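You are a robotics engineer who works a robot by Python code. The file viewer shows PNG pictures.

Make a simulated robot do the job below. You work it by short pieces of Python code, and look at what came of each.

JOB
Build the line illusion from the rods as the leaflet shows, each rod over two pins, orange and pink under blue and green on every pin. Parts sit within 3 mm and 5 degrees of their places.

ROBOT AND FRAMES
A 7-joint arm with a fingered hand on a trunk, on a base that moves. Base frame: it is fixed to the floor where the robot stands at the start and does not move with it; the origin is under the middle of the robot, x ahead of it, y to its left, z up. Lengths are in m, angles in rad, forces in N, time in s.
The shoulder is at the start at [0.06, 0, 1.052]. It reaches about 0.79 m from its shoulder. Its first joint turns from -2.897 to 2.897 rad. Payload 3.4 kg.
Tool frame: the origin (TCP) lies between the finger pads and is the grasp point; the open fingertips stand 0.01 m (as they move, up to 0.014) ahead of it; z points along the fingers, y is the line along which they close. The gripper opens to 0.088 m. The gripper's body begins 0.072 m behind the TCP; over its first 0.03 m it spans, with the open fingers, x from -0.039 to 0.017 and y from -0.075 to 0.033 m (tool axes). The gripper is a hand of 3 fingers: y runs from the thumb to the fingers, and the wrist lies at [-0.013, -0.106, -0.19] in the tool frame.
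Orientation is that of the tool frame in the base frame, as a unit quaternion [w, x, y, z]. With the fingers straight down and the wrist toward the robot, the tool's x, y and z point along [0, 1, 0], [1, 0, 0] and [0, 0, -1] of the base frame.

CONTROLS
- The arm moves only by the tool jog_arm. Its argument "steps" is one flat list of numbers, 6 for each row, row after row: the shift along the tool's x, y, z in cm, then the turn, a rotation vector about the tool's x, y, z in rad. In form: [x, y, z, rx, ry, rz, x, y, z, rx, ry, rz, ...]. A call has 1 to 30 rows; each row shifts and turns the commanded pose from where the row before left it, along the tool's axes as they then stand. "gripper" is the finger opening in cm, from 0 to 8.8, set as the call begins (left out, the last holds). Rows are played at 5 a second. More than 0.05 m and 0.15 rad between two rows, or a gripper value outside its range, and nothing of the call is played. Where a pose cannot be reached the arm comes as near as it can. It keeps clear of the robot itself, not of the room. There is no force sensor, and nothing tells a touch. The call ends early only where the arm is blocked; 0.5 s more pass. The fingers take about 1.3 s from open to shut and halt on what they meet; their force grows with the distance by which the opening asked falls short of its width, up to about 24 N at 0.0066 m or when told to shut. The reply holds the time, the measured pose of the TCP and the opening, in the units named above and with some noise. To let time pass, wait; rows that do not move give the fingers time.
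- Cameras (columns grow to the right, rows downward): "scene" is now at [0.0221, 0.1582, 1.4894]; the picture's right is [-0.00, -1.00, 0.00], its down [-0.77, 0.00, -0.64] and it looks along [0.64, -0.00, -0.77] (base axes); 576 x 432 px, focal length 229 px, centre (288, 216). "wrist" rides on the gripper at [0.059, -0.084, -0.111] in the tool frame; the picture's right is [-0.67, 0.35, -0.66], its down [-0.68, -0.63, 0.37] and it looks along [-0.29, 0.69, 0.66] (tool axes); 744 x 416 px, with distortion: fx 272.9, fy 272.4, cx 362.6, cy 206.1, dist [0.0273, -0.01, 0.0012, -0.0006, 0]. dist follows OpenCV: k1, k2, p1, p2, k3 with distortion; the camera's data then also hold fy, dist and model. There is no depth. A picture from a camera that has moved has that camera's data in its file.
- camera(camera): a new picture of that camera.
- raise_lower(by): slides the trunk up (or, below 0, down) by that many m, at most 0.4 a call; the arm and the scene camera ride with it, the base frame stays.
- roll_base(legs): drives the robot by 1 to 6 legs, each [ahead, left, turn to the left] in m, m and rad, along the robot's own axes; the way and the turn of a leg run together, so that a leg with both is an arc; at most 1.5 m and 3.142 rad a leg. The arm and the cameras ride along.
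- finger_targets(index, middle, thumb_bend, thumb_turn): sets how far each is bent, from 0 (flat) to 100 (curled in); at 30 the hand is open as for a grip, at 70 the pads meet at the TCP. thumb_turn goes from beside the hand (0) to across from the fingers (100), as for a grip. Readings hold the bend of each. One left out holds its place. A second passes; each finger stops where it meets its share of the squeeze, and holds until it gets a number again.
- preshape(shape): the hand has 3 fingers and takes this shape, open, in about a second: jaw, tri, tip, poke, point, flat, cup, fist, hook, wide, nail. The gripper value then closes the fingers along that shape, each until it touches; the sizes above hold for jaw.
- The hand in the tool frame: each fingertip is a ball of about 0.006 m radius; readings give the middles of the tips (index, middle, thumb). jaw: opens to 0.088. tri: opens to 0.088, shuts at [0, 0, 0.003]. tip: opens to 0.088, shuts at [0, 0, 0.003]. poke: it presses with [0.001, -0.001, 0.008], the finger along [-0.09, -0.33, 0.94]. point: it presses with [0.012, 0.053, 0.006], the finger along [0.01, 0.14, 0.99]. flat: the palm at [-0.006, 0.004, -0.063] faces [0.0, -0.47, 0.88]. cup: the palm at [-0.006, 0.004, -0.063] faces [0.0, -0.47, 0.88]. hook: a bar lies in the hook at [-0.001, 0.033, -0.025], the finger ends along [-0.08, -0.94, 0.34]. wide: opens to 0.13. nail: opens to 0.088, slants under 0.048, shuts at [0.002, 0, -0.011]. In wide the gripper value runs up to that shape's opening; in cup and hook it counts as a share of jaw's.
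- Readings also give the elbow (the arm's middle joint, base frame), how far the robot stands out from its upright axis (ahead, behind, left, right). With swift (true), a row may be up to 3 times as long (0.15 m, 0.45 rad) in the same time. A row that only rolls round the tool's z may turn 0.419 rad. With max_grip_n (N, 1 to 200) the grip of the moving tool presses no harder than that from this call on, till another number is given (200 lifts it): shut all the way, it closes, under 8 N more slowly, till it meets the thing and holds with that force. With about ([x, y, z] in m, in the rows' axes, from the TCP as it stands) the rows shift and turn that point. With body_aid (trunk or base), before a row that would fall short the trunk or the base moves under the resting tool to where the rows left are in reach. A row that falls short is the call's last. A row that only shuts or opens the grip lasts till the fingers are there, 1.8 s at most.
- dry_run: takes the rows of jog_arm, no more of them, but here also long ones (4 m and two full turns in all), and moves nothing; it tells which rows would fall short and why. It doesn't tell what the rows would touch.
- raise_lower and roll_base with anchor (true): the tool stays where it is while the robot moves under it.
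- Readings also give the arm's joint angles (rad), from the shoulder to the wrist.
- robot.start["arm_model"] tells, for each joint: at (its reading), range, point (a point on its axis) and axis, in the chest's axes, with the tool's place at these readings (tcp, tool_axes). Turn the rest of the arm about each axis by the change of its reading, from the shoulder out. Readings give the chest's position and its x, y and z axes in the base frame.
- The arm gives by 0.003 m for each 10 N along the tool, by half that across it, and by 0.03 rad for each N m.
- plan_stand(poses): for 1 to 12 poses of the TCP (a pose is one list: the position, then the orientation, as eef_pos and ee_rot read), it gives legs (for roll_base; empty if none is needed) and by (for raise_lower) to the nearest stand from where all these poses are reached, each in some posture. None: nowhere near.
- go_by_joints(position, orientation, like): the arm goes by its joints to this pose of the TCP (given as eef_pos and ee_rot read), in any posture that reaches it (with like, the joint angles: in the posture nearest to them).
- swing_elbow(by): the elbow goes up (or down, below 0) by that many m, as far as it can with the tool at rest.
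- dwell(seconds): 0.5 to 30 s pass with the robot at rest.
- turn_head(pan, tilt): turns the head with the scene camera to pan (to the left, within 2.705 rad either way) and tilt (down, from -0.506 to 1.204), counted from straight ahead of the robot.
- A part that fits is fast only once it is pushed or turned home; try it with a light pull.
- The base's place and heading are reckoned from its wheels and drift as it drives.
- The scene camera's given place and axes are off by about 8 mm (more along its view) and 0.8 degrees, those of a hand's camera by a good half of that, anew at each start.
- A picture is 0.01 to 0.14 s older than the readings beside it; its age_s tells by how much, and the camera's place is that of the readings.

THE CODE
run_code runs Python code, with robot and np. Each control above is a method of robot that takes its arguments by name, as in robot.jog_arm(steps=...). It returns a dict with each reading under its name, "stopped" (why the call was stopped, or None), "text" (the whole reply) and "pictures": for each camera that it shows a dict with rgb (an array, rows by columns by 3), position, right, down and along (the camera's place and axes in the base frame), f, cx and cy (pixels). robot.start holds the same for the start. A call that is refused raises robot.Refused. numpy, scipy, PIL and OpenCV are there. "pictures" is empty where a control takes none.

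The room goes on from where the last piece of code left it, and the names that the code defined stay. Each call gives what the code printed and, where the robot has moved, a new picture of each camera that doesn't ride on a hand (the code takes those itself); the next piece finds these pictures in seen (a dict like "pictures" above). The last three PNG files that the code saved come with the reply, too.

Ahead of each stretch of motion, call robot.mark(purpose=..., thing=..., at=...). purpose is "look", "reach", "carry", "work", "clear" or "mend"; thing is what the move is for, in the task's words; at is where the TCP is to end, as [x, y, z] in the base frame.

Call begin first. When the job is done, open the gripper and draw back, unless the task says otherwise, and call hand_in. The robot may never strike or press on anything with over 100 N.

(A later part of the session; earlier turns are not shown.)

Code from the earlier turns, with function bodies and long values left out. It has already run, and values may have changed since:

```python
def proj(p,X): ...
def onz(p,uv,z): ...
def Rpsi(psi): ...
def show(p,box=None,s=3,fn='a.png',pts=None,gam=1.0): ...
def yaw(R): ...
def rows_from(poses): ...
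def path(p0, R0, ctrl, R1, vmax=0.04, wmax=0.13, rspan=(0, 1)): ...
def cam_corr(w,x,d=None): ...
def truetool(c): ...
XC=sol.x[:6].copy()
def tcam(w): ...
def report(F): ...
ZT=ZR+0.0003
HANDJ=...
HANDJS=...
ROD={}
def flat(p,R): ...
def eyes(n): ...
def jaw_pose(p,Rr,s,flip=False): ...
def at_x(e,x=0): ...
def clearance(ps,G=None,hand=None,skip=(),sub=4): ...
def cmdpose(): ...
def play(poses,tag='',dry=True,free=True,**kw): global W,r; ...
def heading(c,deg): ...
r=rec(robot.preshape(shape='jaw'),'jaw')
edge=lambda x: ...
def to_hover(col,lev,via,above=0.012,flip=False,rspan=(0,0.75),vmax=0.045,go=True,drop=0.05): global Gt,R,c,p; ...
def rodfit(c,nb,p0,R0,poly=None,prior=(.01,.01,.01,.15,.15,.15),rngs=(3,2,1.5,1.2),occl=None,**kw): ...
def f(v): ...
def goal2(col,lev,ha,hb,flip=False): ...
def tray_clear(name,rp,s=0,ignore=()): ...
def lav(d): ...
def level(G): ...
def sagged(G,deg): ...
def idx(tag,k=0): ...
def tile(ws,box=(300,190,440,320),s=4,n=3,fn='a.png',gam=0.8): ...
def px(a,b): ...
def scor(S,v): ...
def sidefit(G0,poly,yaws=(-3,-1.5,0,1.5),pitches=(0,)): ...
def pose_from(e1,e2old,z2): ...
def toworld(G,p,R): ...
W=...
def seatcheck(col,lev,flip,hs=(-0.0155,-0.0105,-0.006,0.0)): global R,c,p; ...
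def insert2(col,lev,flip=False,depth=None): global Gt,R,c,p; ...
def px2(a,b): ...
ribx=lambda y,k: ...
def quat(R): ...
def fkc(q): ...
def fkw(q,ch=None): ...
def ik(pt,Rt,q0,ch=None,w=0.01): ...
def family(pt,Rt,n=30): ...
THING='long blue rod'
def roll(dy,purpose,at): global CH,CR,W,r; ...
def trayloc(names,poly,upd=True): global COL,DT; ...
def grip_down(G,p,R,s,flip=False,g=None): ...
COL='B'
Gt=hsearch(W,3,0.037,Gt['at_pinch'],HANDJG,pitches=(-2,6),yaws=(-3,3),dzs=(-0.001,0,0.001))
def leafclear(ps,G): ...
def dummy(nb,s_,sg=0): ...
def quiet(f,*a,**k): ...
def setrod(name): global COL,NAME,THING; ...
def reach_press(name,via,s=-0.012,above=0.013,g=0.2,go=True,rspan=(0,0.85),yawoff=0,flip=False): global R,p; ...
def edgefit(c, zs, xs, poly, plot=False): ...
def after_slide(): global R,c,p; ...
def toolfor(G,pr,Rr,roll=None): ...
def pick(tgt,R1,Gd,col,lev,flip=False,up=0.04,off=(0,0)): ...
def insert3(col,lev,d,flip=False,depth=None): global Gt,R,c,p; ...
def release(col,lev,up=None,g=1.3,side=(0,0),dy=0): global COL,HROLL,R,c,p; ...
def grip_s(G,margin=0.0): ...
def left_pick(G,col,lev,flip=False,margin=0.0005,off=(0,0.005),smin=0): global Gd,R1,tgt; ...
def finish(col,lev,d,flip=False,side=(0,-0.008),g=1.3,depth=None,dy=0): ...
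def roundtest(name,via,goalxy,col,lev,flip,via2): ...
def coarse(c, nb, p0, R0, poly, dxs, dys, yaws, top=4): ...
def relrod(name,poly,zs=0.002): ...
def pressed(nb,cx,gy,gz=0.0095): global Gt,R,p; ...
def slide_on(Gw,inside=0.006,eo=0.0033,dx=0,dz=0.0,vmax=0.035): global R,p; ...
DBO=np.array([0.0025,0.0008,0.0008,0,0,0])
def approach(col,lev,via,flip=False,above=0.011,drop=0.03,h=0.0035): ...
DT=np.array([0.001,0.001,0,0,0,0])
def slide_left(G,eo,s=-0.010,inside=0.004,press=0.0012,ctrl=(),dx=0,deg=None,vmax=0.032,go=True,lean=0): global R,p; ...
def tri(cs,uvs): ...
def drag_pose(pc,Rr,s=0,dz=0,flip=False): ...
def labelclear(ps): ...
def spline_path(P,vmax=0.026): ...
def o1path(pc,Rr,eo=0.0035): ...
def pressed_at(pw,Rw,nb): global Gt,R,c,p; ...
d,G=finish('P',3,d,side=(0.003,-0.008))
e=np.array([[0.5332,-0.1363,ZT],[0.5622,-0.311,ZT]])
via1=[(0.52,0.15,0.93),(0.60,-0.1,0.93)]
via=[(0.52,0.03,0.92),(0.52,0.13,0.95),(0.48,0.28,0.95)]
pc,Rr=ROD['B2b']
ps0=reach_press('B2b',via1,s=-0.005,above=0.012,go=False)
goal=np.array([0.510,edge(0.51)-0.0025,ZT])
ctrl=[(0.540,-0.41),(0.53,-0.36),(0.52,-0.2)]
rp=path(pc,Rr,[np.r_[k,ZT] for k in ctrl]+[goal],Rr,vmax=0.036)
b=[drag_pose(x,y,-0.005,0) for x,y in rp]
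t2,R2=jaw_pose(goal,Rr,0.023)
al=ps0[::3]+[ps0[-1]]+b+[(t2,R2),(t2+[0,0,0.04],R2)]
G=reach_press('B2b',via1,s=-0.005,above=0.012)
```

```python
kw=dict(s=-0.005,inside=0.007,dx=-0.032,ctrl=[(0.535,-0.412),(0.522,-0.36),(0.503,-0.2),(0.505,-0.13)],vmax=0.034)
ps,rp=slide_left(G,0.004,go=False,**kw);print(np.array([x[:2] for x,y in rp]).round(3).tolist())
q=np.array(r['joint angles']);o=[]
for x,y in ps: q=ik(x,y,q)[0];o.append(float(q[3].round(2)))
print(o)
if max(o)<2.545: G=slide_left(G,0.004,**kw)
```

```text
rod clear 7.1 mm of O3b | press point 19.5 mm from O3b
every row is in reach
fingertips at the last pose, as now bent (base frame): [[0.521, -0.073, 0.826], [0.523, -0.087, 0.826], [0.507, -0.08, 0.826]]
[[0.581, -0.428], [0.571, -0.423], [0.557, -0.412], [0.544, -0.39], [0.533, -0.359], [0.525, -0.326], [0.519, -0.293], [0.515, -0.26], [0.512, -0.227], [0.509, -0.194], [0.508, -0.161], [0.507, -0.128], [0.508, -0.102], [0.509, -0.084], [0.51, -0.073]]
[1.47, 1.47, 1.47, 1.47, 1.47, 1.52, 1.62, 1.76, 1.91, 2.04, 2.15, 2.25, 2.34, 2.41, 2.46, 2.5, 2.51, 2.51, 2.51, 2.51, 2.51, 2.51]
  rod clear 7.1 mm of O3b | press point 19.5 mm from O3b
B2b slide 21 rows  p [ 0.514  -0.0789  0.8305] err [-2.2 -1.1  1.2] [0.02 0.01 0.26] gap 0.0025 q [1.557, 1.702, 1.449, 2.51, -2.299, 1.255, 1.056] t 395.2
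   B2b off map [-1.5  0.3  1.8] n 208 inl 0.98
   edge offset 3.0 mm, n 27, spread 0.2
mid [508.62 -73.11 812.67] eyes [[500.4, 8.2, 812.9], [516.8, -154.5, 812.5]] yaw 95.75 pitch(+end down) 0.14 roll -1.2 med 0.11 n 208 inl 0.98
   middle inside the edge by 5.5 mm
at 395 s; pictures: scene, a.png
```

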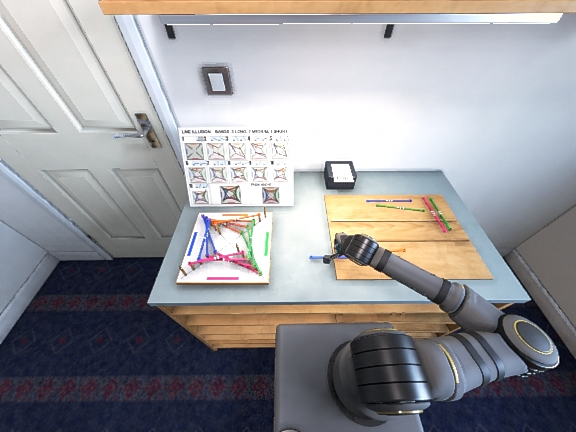

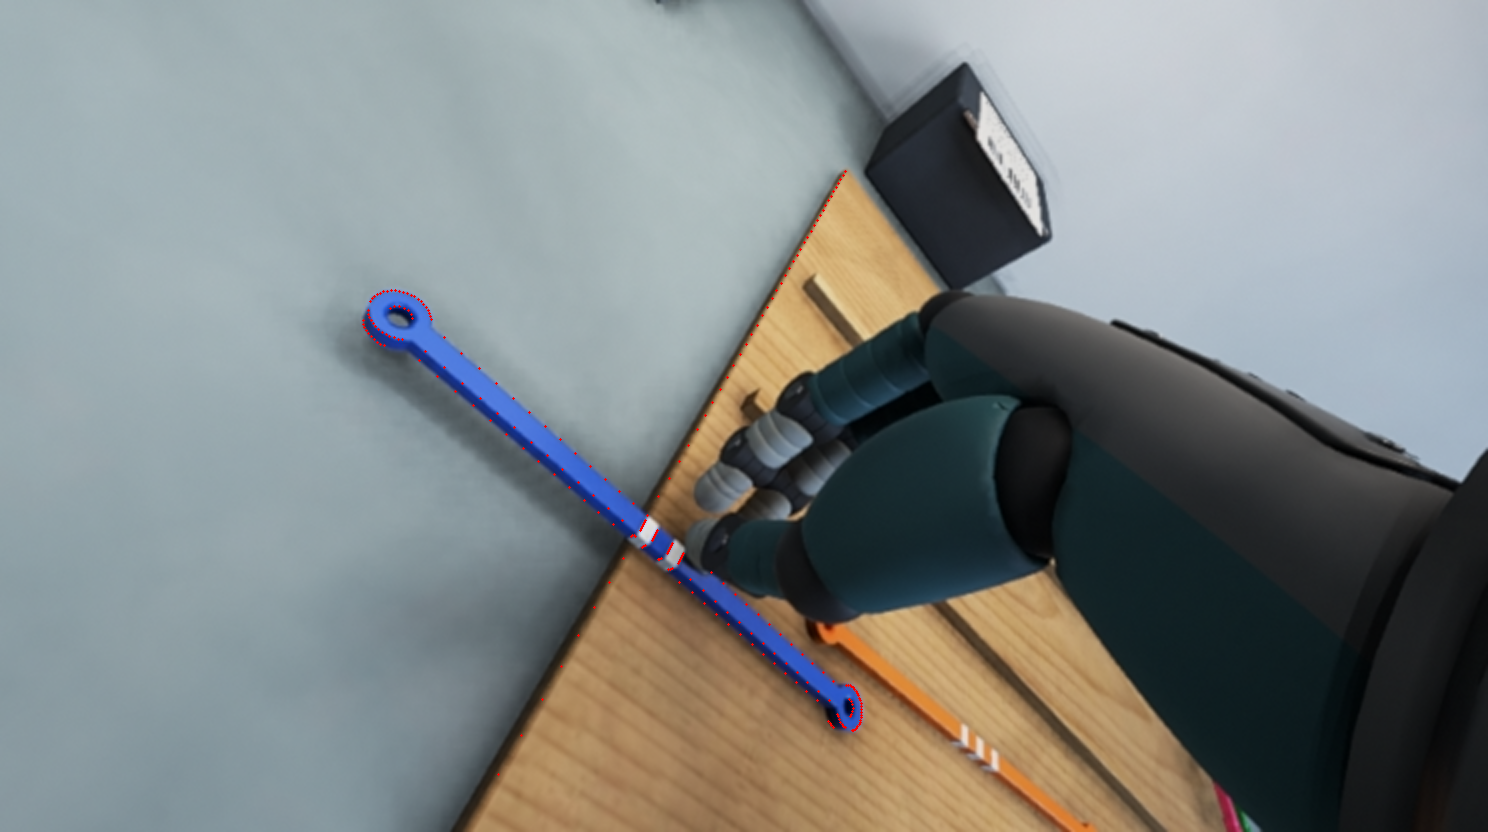

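```python
print({k:r[k] for k in r if 'elbow' in k})
left_pick(G,'B',3,off=(0.003,0.006))
via=[(0.52,0.03,0.92),(0.51,0.13,0.955),(0.48,0.30,0.955)]
ps=to_hover('B',3,via,above=0.013,go=False,drop=0.04);leafclear(ps,Gt)
for h in(-0.006,-0.0075):
    b=toolfor(Gt,*goal2('B',3,h,h));print(h,end='');clearance([b,b])
show(W,None,2,'a.png',pts=Gt['uv'])
```

```text
{'elbow': [0.2338, -0.3579, 1.0132]}
jaw down 5 rows  p [ 0.5033 -0.0507  0.812 ] err [-1.7 -0.8 -2.3] [-0.08 -0.05 -0.13] gap 0.014 q [1.461, 1.712, 1.374, 2.531, -2.405, 1.299, 1.183] t 396.8
   at pinch [0.  1.9 1.2] inl 0.98 142
mid [-24.04   1.84   1.2 ] eyes [[57.7, 2.1, 1.1], [-105.8, 1.5, 1.3]] yaw 0.21 pitch(+end down) -0.04 roll 0.9 med 0.13 n 142 inl 0.98
close 4 rows  p [ 0.5045 -0.0497  0.8127] err [-1.3  0.1 -1.6] [-0.03 -0.05 -0.26] gap 0.0049 q [1.461, 1.712, 1.375, 2.527, -2.403, 1.297, 1.182] t 398.4
mid [-23.71   2.03   0.99] eyes [[58.0, 0.4, 0.9], [-105.4, 3.7, 1.1]] yaw -1.14 pitch(+end down) -0.04 roll -2.2 med 0.14 n 150 inl 0.97
    at pinch [0.  1.6 1. ]
lift 4 rows  p [ 0.507  -0.0433  0.8527] err [-1.8  0.4 -1.6] [-0.01  0.   -0.16] gap 0.0049 q [1.415, 1.695, 1.541, 2.534, -2.253, 1.384, 1.166] t 399.8
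mid [-23.72   2.04   1.03] eyes [[58.0, 0.3, 0.7], [-105.4, 3.8, 1.4]] yaw -1.22 pitch(+end down) -0.25 roll -2.9 med 0.15 n 150 inl 0.97
    at pinch [0.  1.5 0.9]
  clearance hand 21.3 mm B2 6 16 | rod 12.3 mm (np.str_('SW3'), 16)
  rows 17 yaw 80.6
every row is in reach
fingertips at the last pose, as now bent (base frame): [[0.466, 0.38, 0.883], [0.48, 0.378, 0.883], [0.469, 0.365, 0.884]]
  ahead of the leaflet foot by 119 mm
-0.006  clearance hand 2.6 mm B2 6 0 
-0.0075  clearance hand 1.1 mm B2 6 0
at 400 s; pictures: scene, a.png
```

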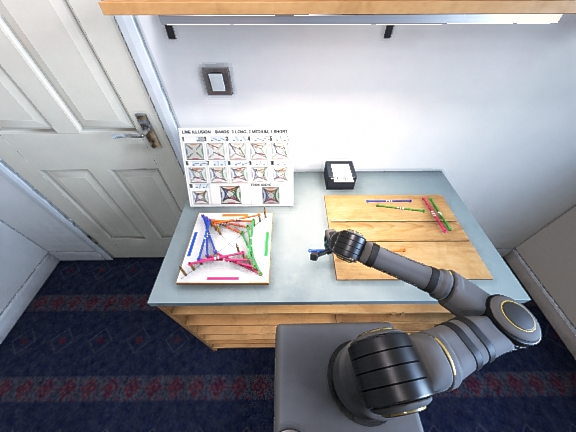

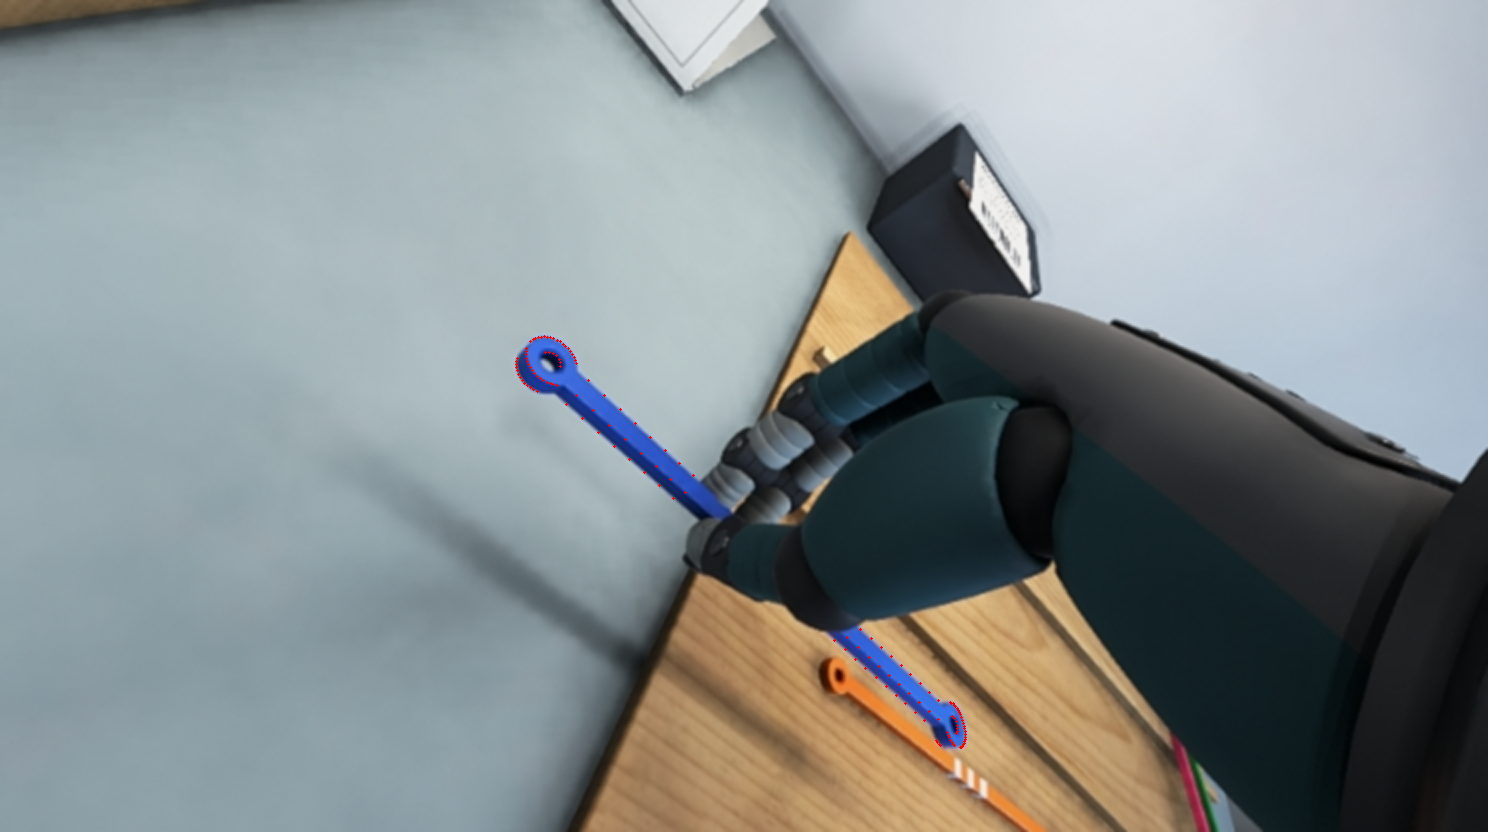

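```python
d=approach('B',3,via,False,above=0.013,drop=0.04);print(r['elbow'])
```

```text
clearance hand 21.3 mm B2 6 16 | rod 12.3 mm (np.str_('SW3'), 16)
  rows 17 yaw 80.6
B3 hover 17 rows  p [0.4705 0.3711 0.8861] err [ 1.6 -1.6  0.7] [-0.06  0.2   0.19] gap 0.0043 q [-0.009, 1.648, 1.714, 1.417, -1.763, 1.059, 0.152] t 404.6
mid [-23.67   1.34   1.75] eyes [[58.1, 3.2, 2.3], [-105.4, -0.6, 1.2]] yaw 1.34 pitch(+end down) 0.38 roll -0.3 med 0.16 n 149 inl 0.78
    at pinch [0.  1.9 1.9]
  board d [ 2.7  0.5  1.2 -0.7 -0.2 -3.3] n 127 med 0.20 inl 0.89
  eye-pin (along, across, underside over tip) +end [-2.3 -1.6 12.6]  -end [-2.3  6.7 13.9]
B3 near 2 rows  p [0.4676 0.3725 0.876 ] err [-3.8 -0.5 -1.7] [ 0.17 -0.28 -0.28] gap 0.0026 q [-0.019, 1.667, 1.709, 1.393, -1.731, 1.047, 0.073] t 405.6
mid [-23.54   0.73   1.08] eyes [[58.2, 2.4, 1.9], [-105.3, -1.0, 0.3]] yaw 1.19 pitch(+end down) 0.56 roll -1.2 med 0.23 n 151 inl 0.79
    at pinch [0.  1.2 1.3]
  board d [ 3.4  0.8  1.4 -2.   0.2 -2.9] n 124 med 0.19 inl 0.84
  eye-pin (along, across, underside over tip) +end [0.5 1.2 3.1]  -end [0.2 0.4 4.5]
[0.4198, -0.0385, 1.0344]
at 406 s; pictures: scene, a.png
```

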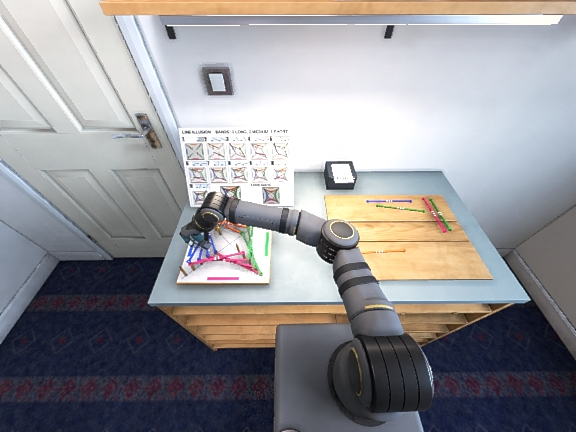

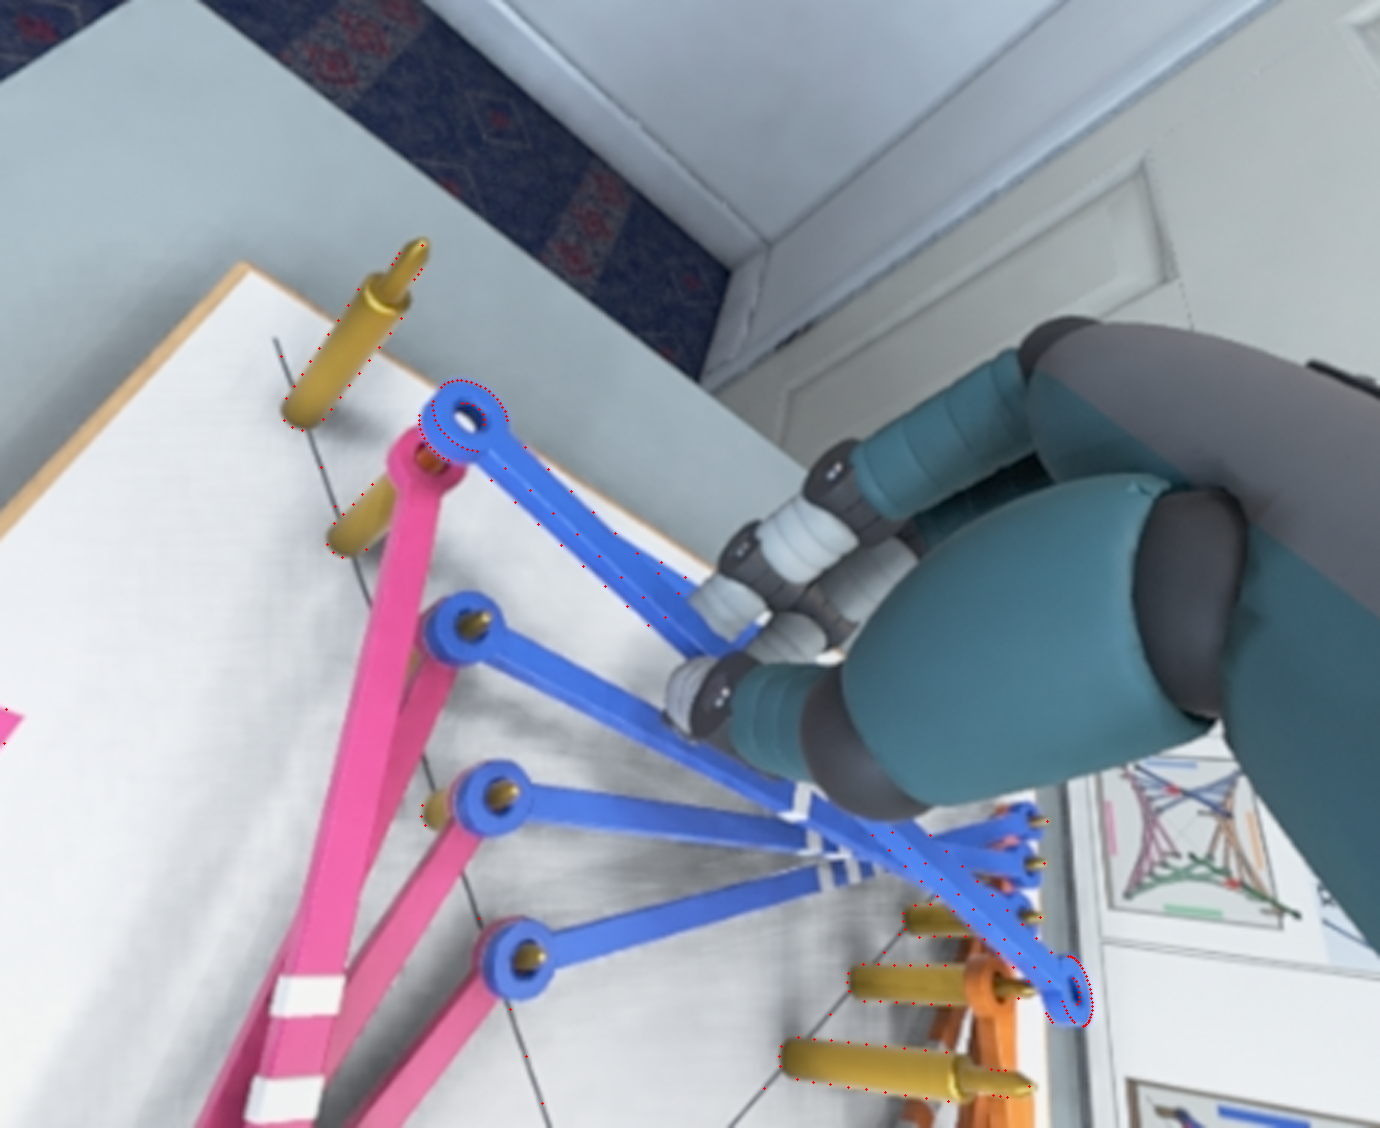

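```python
d,G=finish('B',3,d,side=(0.004,-0.008),depth=0.0075)
```

```text
B3 insert 6 rows  p [0.4686 0.3734 0.865 ] err [-3.  -0.3 -1. ] [-0.11  0.09 -0.48] gap 0.0025 q [-0.014, 1.684, 1.693, 1.393, -1.735, 1.021, 0.068] t 407.2
  board d [ 2.2  0.4  1.5 -2.2  0.6 -2.9] n 121 med 0.17 inl 0.91
   inl 0.83 n 129
  eye-pin (along, across, underside over tip) +end [ 0.4  0.2 -7.1]  -end [ 0.2  0.4 -8.9]
  clearance hand 17.3 mm B2 6 0 
release 4 rows  p [0.4722 0.3657 0.8954] err [ 0.6 -1.4  1.5] [ 0.15 -0.09 -0.27] gap 0.0122 q [0.007, 1.649, 1.744, 1.407, -1.702, 1.079, 0.058] t 409.4
  board d [ 3.3  0.1  0.4 -2.7 -0.2 -3.3] n 134 med 0.14 inl 0.92
  placed B 3 eye errors mm [[0.5, -0.9, -0.9], [0.3, 0.3, 1.3]] n 136 inl 0.83
at 409 s; pictures: scene, a.png, b.png
```

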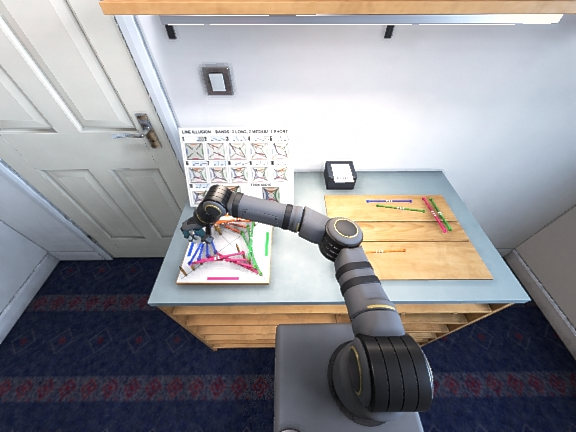

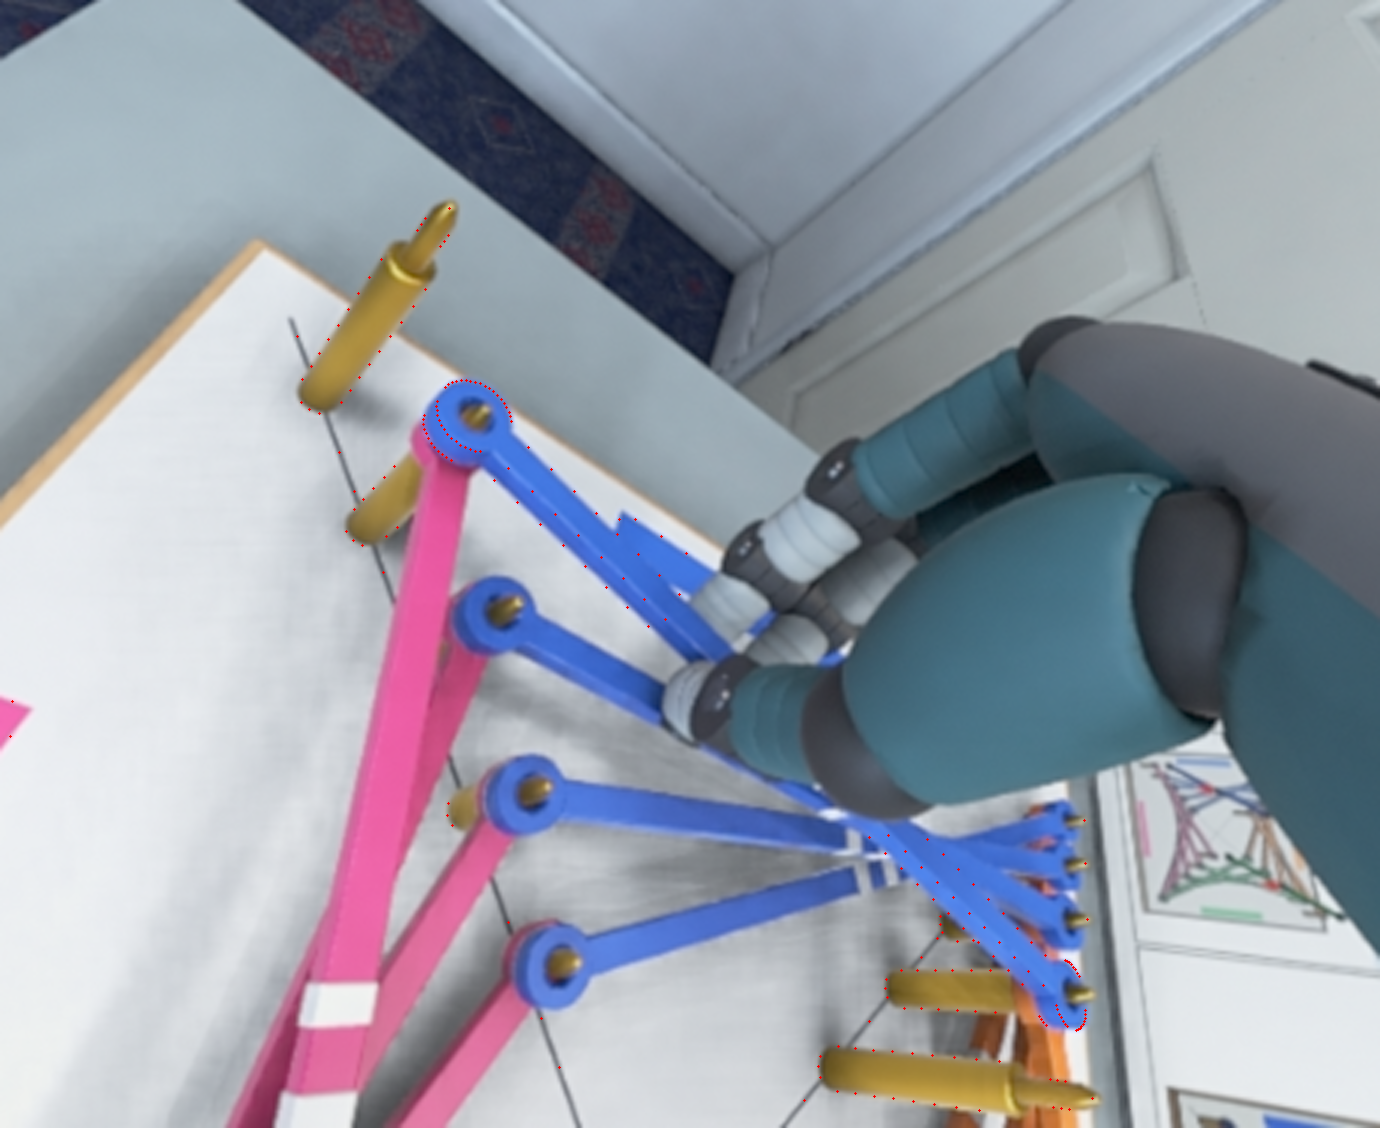

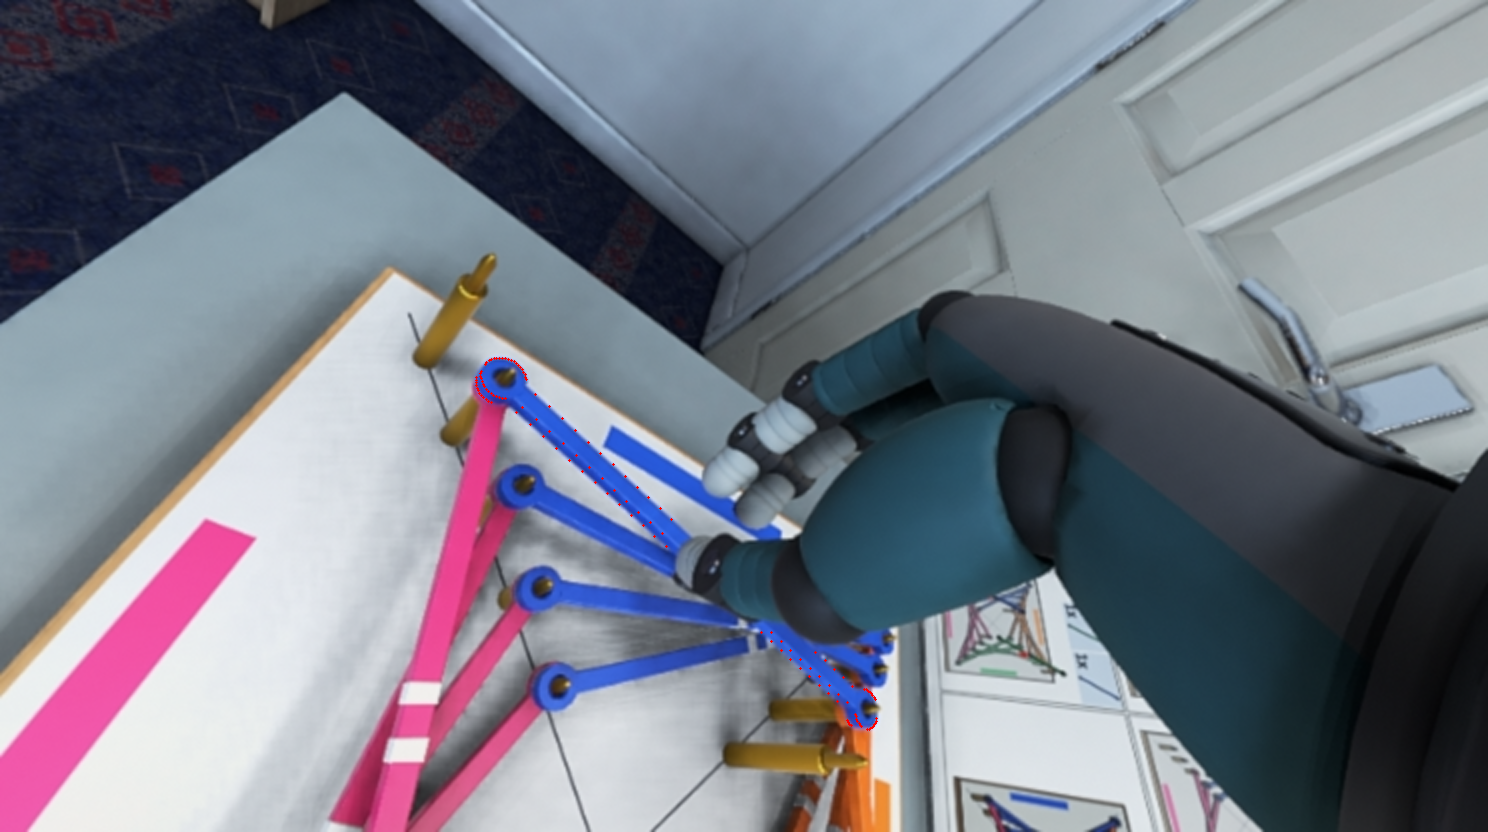

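```python
hd=r['robot x, y, heading'][2];left=np.array([-np.sin(hd),np.cos(hd),0])
p0,R0=cmdpose()
def thin(ps,k): return ps[:-1:k]+[ps[-1]]
for D in(0.09,0.11,0.13):
    sh=left*D;S_=lambda ps:[(x+sh,y) for x,y in ps]
    M=np.array([0.60,-0.02,0.93]);RM=Rpsi(np.radians(-10))
    A=path(p0,R0,[np.array([0.49,0.33,0.94]),np.array([0.56,0.15,0.95]),M],RM,vmax=0.14,wmax=0.42)
    pc,Rr=ROD['G2b'];tg,Rg=jaw_pose(*flat(pc,Rr),0);tg[2]=pc[2]+0.0016
    B=path(M-sh,RM,[np.array([0.68,-0.3,0.92]),tg+[0,0,0.07],tg+[0,0,0.03]],Rg,vmax=0.14,wmax=0.42,rspan=(0,0.85))+[(tg,Rg),(tg+[0,0,0.04],Rg)]
    t3,R3=toolfor(dummy(2,0),*goal2('G',3,0.01,0.01));t4,_=toolfor(dummy(2,0),*goal2('G',3,-0.01,-0.01))
    C=path(tg+[0,0,0.04],Rg,[np.array([0.68,-0.4,0.93]),np.array([0.6,-0.1,0.95]),np.array([0.56,0.15,0.95]),t3+[0,0,0.04],t3],R3,vmax=0.14,wmax=0.42,rspan=(0,0.85))+[(t4,R3)]
    al=A+S_(B[1:])+S_(C[1:]);print(D,len(A),len(B),len(C),len(al))
    if len(al)>31: al=thin(A,2)+S_(B[1:])+S_(C[1:])
    print('  ',robot.dry_run(steps=rows_from(al[:31]))['text'][:330].replace('\n',' '))
    for col,fl in(('O',0),('P',0),('B',0),('G',0)):
        t3,R3=toolfor(dummy(3,0.026 if col!='P' else 0),*goal2(col,4,-0.01,-0.01));w=t3+sh+R3@[-0.013,-0.106,-0.19];print('   ',col,round(np.linalg.norm(w-[0.1677,-0.1076,1.05]),3),end='')
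    w=tg+sh+Rg@[-0.013,-0.106,-0.19];print('   G2b',round(np.linalg.norm(w-[0.1677,-0.1076,1.05]),3))
```

```text
0.09 6 8 12 24
   every row is in reach fingertips at the last pose, as now bent (base frame): [[0.537, 0.32, 0.86], [0.551, 0.318, 0.861], [0.539, 0.294, 0.861]]
    O 0.53    P 0.489    B 0.532    G 0.469   G2b 0.574
0.11 6 8 12 24
   every row is in reach fingertips at the last pose, as now bent (base frame): [[0.535, 0.34, 0.86], [0.549, 0.338, 0.861], [0.536, 0.314, 0.861]]
    O 0.544    P 0.506    B 0.549    G 0.482   G2b 0.565
0.13 6 8 12 24
   every row is in reach fingertips at the last pose, as now bent (base frame): [[0.532, 0.36, 0.86], [0.546, 0.358, 0.861], [0.534, 0.334, 0.861]]
    O 0.558    P 0.524    B 0.565    G 0.494   G2b 0.558
at 409 s; pictures: scene
```

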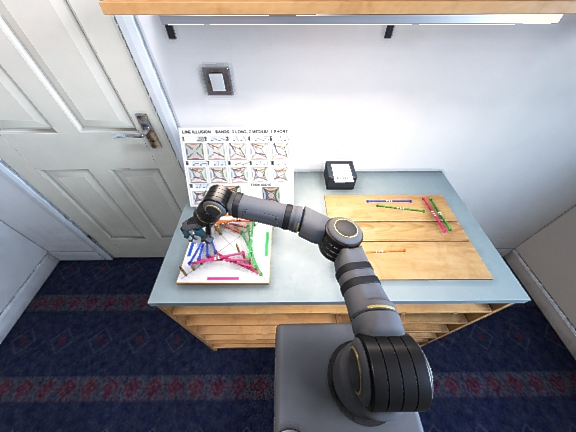

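```python
setrod('G2b');pc,Rr=ROD['G2b'];tg,Rg=jaw_pose(*flat(pc,Rr),0);tg[2]=pc[2]+0.0016;print(tg,yaw(Rg),yaw(R0))
D=0.11;sh=left*D
M=np.array([0.61,-0.02,0.93]);RM=Rpsi(np.radians(-10))
A=path(p0,R0,[np.array([0.49,0.33,0.94]),np.array([0.56,0.15,0.95]),M],RM,vmax=0.048,wmax=0.14)
B=path(M-sh,RM,[np.array([0.69,-0.32,0.92]),tg+[0,0,0.07],tg+[0,0,0.03]],Rg,vmax=0.048,wmax=0.14,rspan=(0,0.85))
q=np.array(r['joint angles'])
for i,(x,y) in enumerate(A+[(a+sh,b) for a,b in B]):
    q,e=ik(x,y,q)
    if i%3==0: print(q.round(2),round(e,4))
print(q.round(2));clearance([(x+DBO[:3],y) for x,y in A]);labelclear(A);labelclear(B)
```

```text
[ 0.7443 -0.4812  0.8194] -84.70542578238658 83.25681019403999
[ 0.01  1.64  1.75  1.41 -1.7   1.09  0.07] 0.0
[ 0.17  1.58  1.77  1.6  -1.77  1.14  0.33] 0.0
[ 0.46  1.54  1.79  1.87 -1.89  1.27  0.72] 0.0
[ 0.71  1.52  1.8   2.02 -1.96  1.4   1.01] 0.0
[ 0.92  1.51  1.79  2.07 -2.02  1.52  1.22] 0.0
[ 1.    1.52  1.78  2.05 -2.06  1.57  1.32] 0.0
[ 1.03  1.51  1.77  2.02 -2.07  1.6   1.36] 0.0
[ 1.09  1.51  1.73  1.87 -2.12  1.67  1.48] 0.0
[ 1.06  1.51  1.68  1.56 -2.16  1.71  1.59] 0.0
[ 0.89  1.54  1.62  1.02 -2.21  1.69  1.63] 0.0
[ 0.74  1.59  1.59  0.62 -2.24  1.51  1.5 ] 0.0
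[ 0.74  1.59  1.59  0.62 -2.24  1.51  1.5 ]
  clearance hand 20.8 mm B3 3 0 
  hand clear of box and label by 195.4 mm
  hand clear of box and label by 171.9 mm
at 409 s; pictures: none, as the robot has not moved
```

```python
robot.mark(purpose='reach',thing=THING,at=list(map(float,tg)))
play(A,'to tray',gripper=1.15)
roll(-D,'reach',tg)
p0,R0=cmdpose();print(p0,yaw(R0))
trayloc(['O3b','G3a','B3a'],HANDJ,upd=False)
show(W,None,2,'a.png')
```

```text
to tray 15 rows  p [ 0.6105 -0.0199  0.9315] err [0.5 0.1 1.5] [-0.12  0.05  0.  ] gap 0.011 q [1.005, 1.499, 1.747, 2.056, -2.054, 1.543, 1.333] t 413.0
None [0.118, -0.2285, 0.119] [0.6259, -0.1308, 0.9302] 0.011 414.5
[ 0.6242 -0.1299  0.9315] -9.813634930664467
   O3b [[0.0, 0.0, 0.0], [0.0, 0.0, 0.0]] 0 0.0
   G3a [[0.0, 0.0, 0.0], [0.0, 0.0, 0.0]] 0 0.0
   B3a [[1.4, 1.1, 0.0], [0.9, 1.1, 0.0]] 23 0.96
at 414 s; pictures: scene, a.png
```

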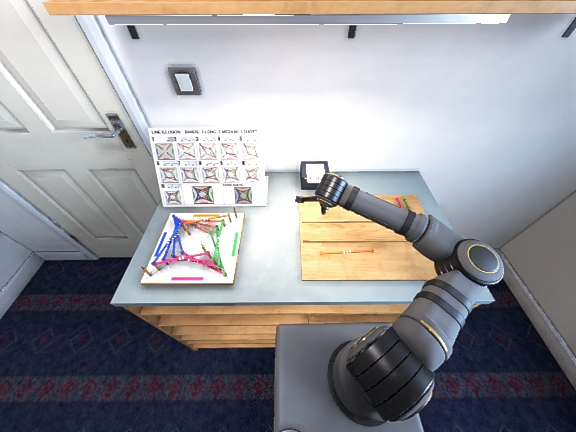

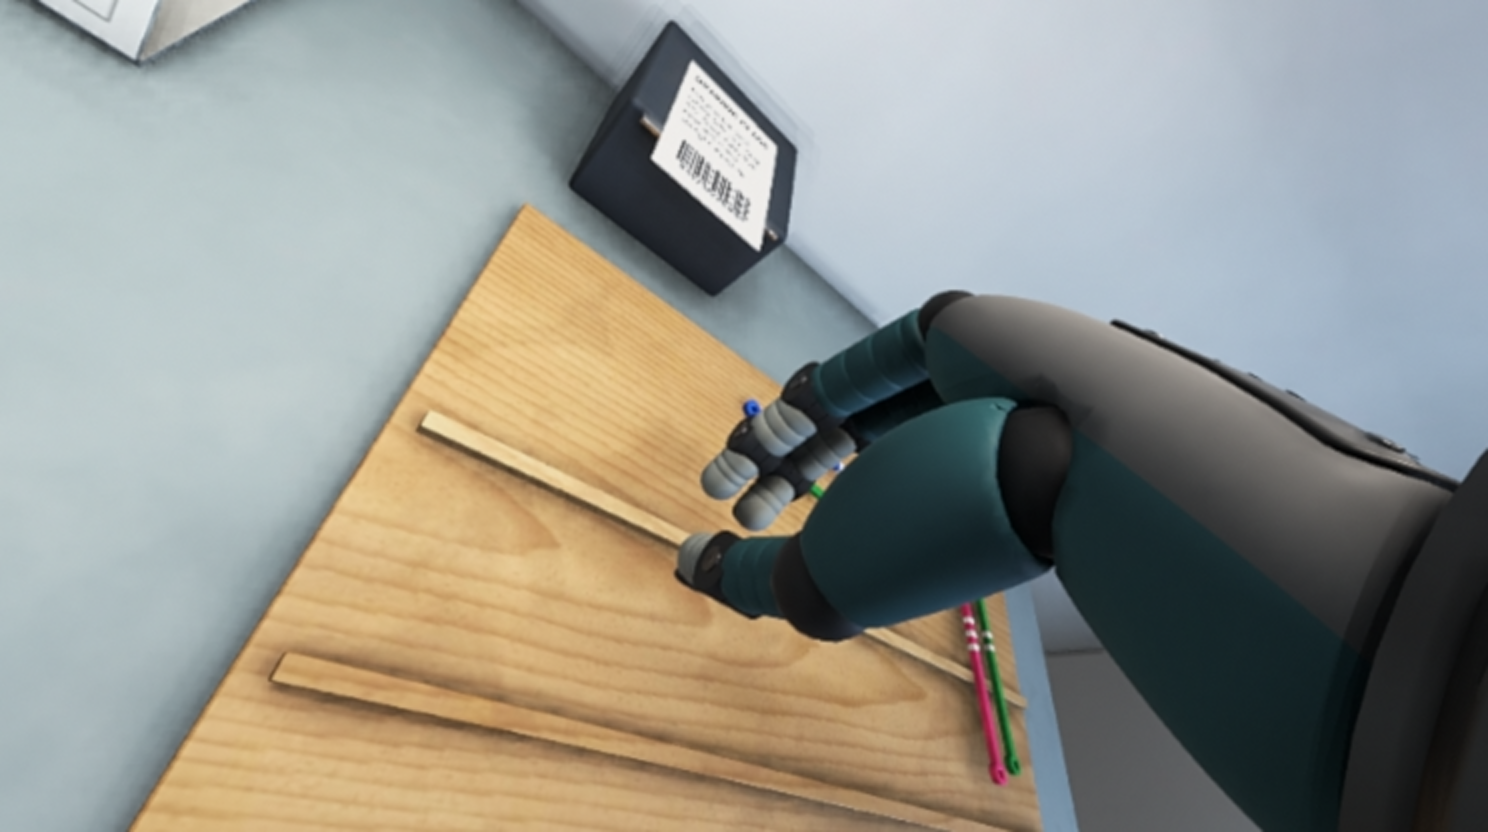

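```python
hv=tg-DT[:3]+[0,0,0.028]
B=path(p0,R0,[np.array([0.69,-0.32,0.92]),hv+[0,0,0.04],hv],Rg,vmax=0.048,wmax=0.14,rspan=(0,0.85))
play(B,'G2b hover')
c=cam_corr(W,XC,DT);p,R=truetool(c)
def elev(name,poly):
    global COL
    old=COL;COL=name[0];p0,R0=ROD[name];best=None
    for dx in(0,-0.003,0.003):
        for dy in(0,-0.003,0.003):
            F=rodfit(c,int(name[1]),p0+R0@[dx,dy,0],R0,poly,prior=(.01,.01,.002,.01,.01,.1),rngs=(4,3,2,1.3))
            if best is None or F['inl']*F['n']>best['inl']*best['n']+3: best=F
    COL=old;print(name,((best['eyes']-eyes(name))*1000).round(1).tolist());report(best);return best
H=elev('G2b',HANDJ);H2=elev('P3b',HANDJ)
ys=np.linspace(-0.53,-0.35,30)
show(W,None,2,'a.png',pts=np.r_[H['uv'],H2['uv'],proj(c,np.c_[ribx(ys,1),ys,np.full(30,0.8155)])])
```

```text
G2b hover 14 rows  p [ 0.7451 -0.4833  0.8477] err [ 1.9 -1.1  0.3] [ 0.36 -0.17 -0.08] gap 0.011 q [0.749, 1.581, 1.517, 0.621, -2.171, 1.482, 1.518] t 417.8
G2b [[1.1, -0.3, 0.1], [1.2, -1.6, -0.7]]
mid [ 745.52 -483.32  817.51] eyes [[826.7, -475.2, 811.7], [664.4, -491.5, 823.4]] yaw 5.75 pitch(+end down) -4.11 roll -0.5 med 0.14 n 182 inl 0.94
P3b [[2.0, 0.4, 0.8], [2.0, -0.2, -0.2]]
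mid [ 741.11 -457.97  817.85] eyes [[828.7, -446.5, 811.7], [653.5, -469.4, 824.0]] yaw 7.45 pitch(+end down) -3.96 roll -1.1 med 0.18 n 218 inl 0.95
at 418 s; pictures: scene, a.png
```

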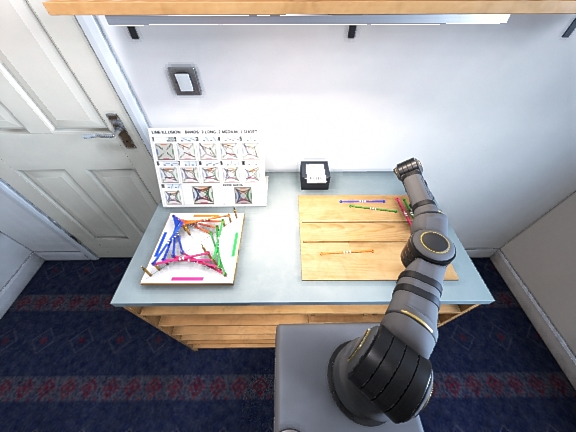

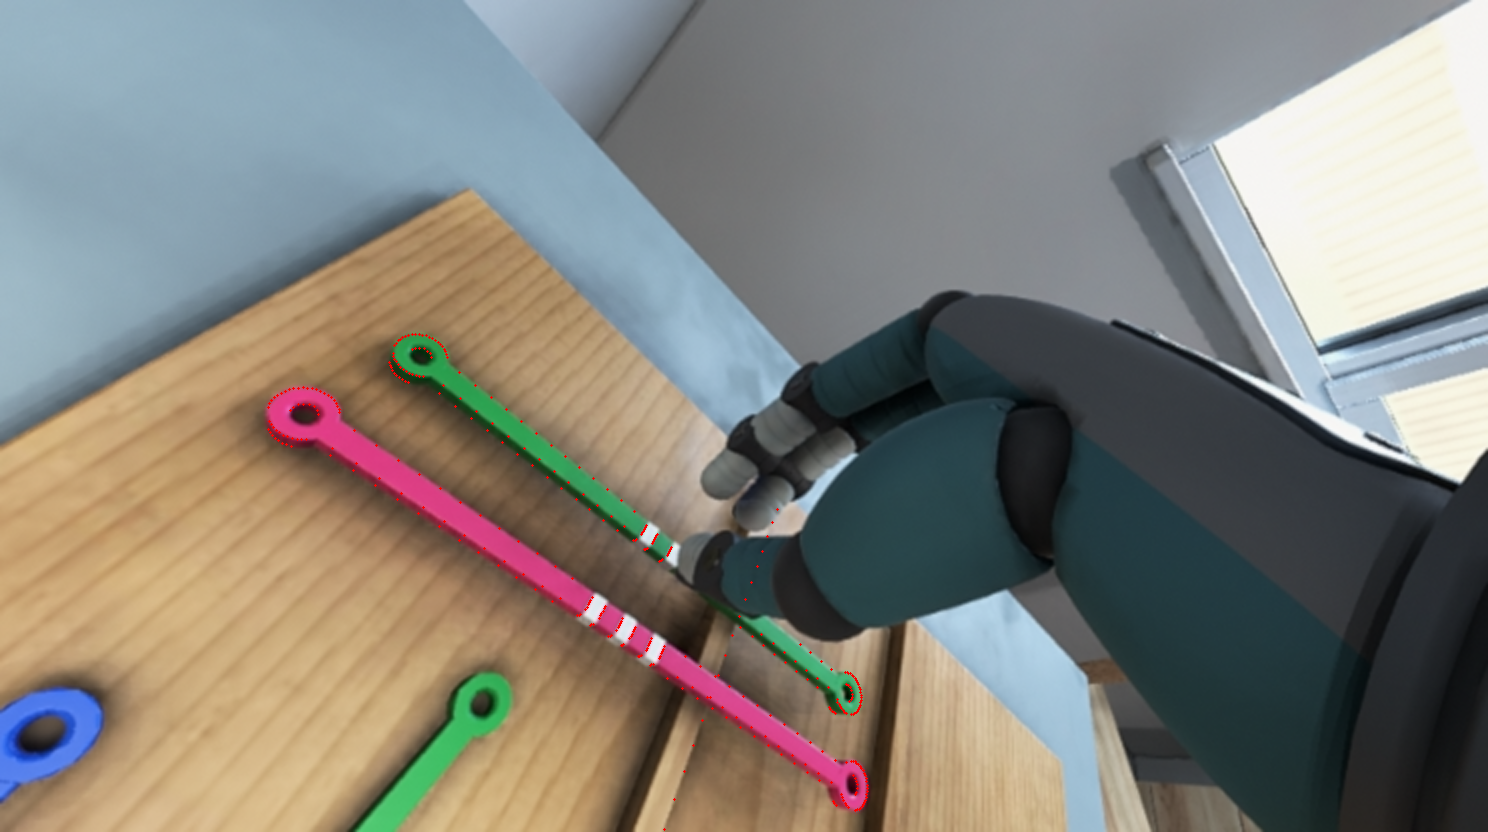

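```python
for u,v in[(643,820),(663,820),(700,655),(722,660)]: print(onz(c,[(u+.5)/2-.5,(v+.5)/2-.5],0.8155).round(4),end=' ')
print()
ROD['P3b']=(H2['p'],H2['R'])
def grip_elev(G,p,R,s,dy=0.0):
    pf,Rf=flat(G['p'],G['R']);pf=G['p']+s*G['R'][:,0]
    tgt,R1=jaw_pose(pf,Rf,0);tgt=tgt+R1[:,1]*dy;h=p[2]-tgt[2]
    zs=[z for z in(0.020,0.013,0.007,0.002,0) if z<h-0.003]
    ps=[(p,R)]+[(tgt+[0,0,z],R1) for z in zs]
    robot.mark(purpose='reach',thing=THING,at=list(map(float,tgt)))
    play(ps,'jaw down')
    Gd=rodfit(tcam(W),G['nb'],R1.T@(G['p']-tgt),R1.T@G['R'],HANDJ,rngs=(5,3,2,1.3),prior=(.003,.003,.003,.01,.004,.01));a=at_x(Gd['eyes']);report(Gd);print('   at pinch',(a*1000).round(1))
    return tgt,R1,Gd
tgt,R1,Gd=grip_elev(H,p,R,-0.002,dy=0.001)
show(W,None,2,'a.png',pts=Gd['uv'])
```

```text
[[ 0.71   -0.4293  0.8155]] [[ 0.7049 -0.432   0.8155]] [[ 0.7161 -0.4684  0.8155]] [[ 0.7086 -0.4722  0.8155]] 
jaw down 5 rows  p [ 0.7425 -0.4845  0.8182] err [-1.  -1.2 -1. ] [-0.11  0.46  0.01] gap 0.0111 q [0.796, 1.599, 1.47, 0.709, -2.164, 1.454, 1.576] t 419.6
mid [3.12 0.65 1.09] eyes [[84.6, 1.0, 7.8], [-78.4, 0.3, -5.6]] yaw 0.24 pitch(+end down) 4.69 roll 0.7 med 0.20 n 143 inl 0.92
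   at pinch [0.  0.6 0.8]
at 420 s; pictures: scene, a.png
```

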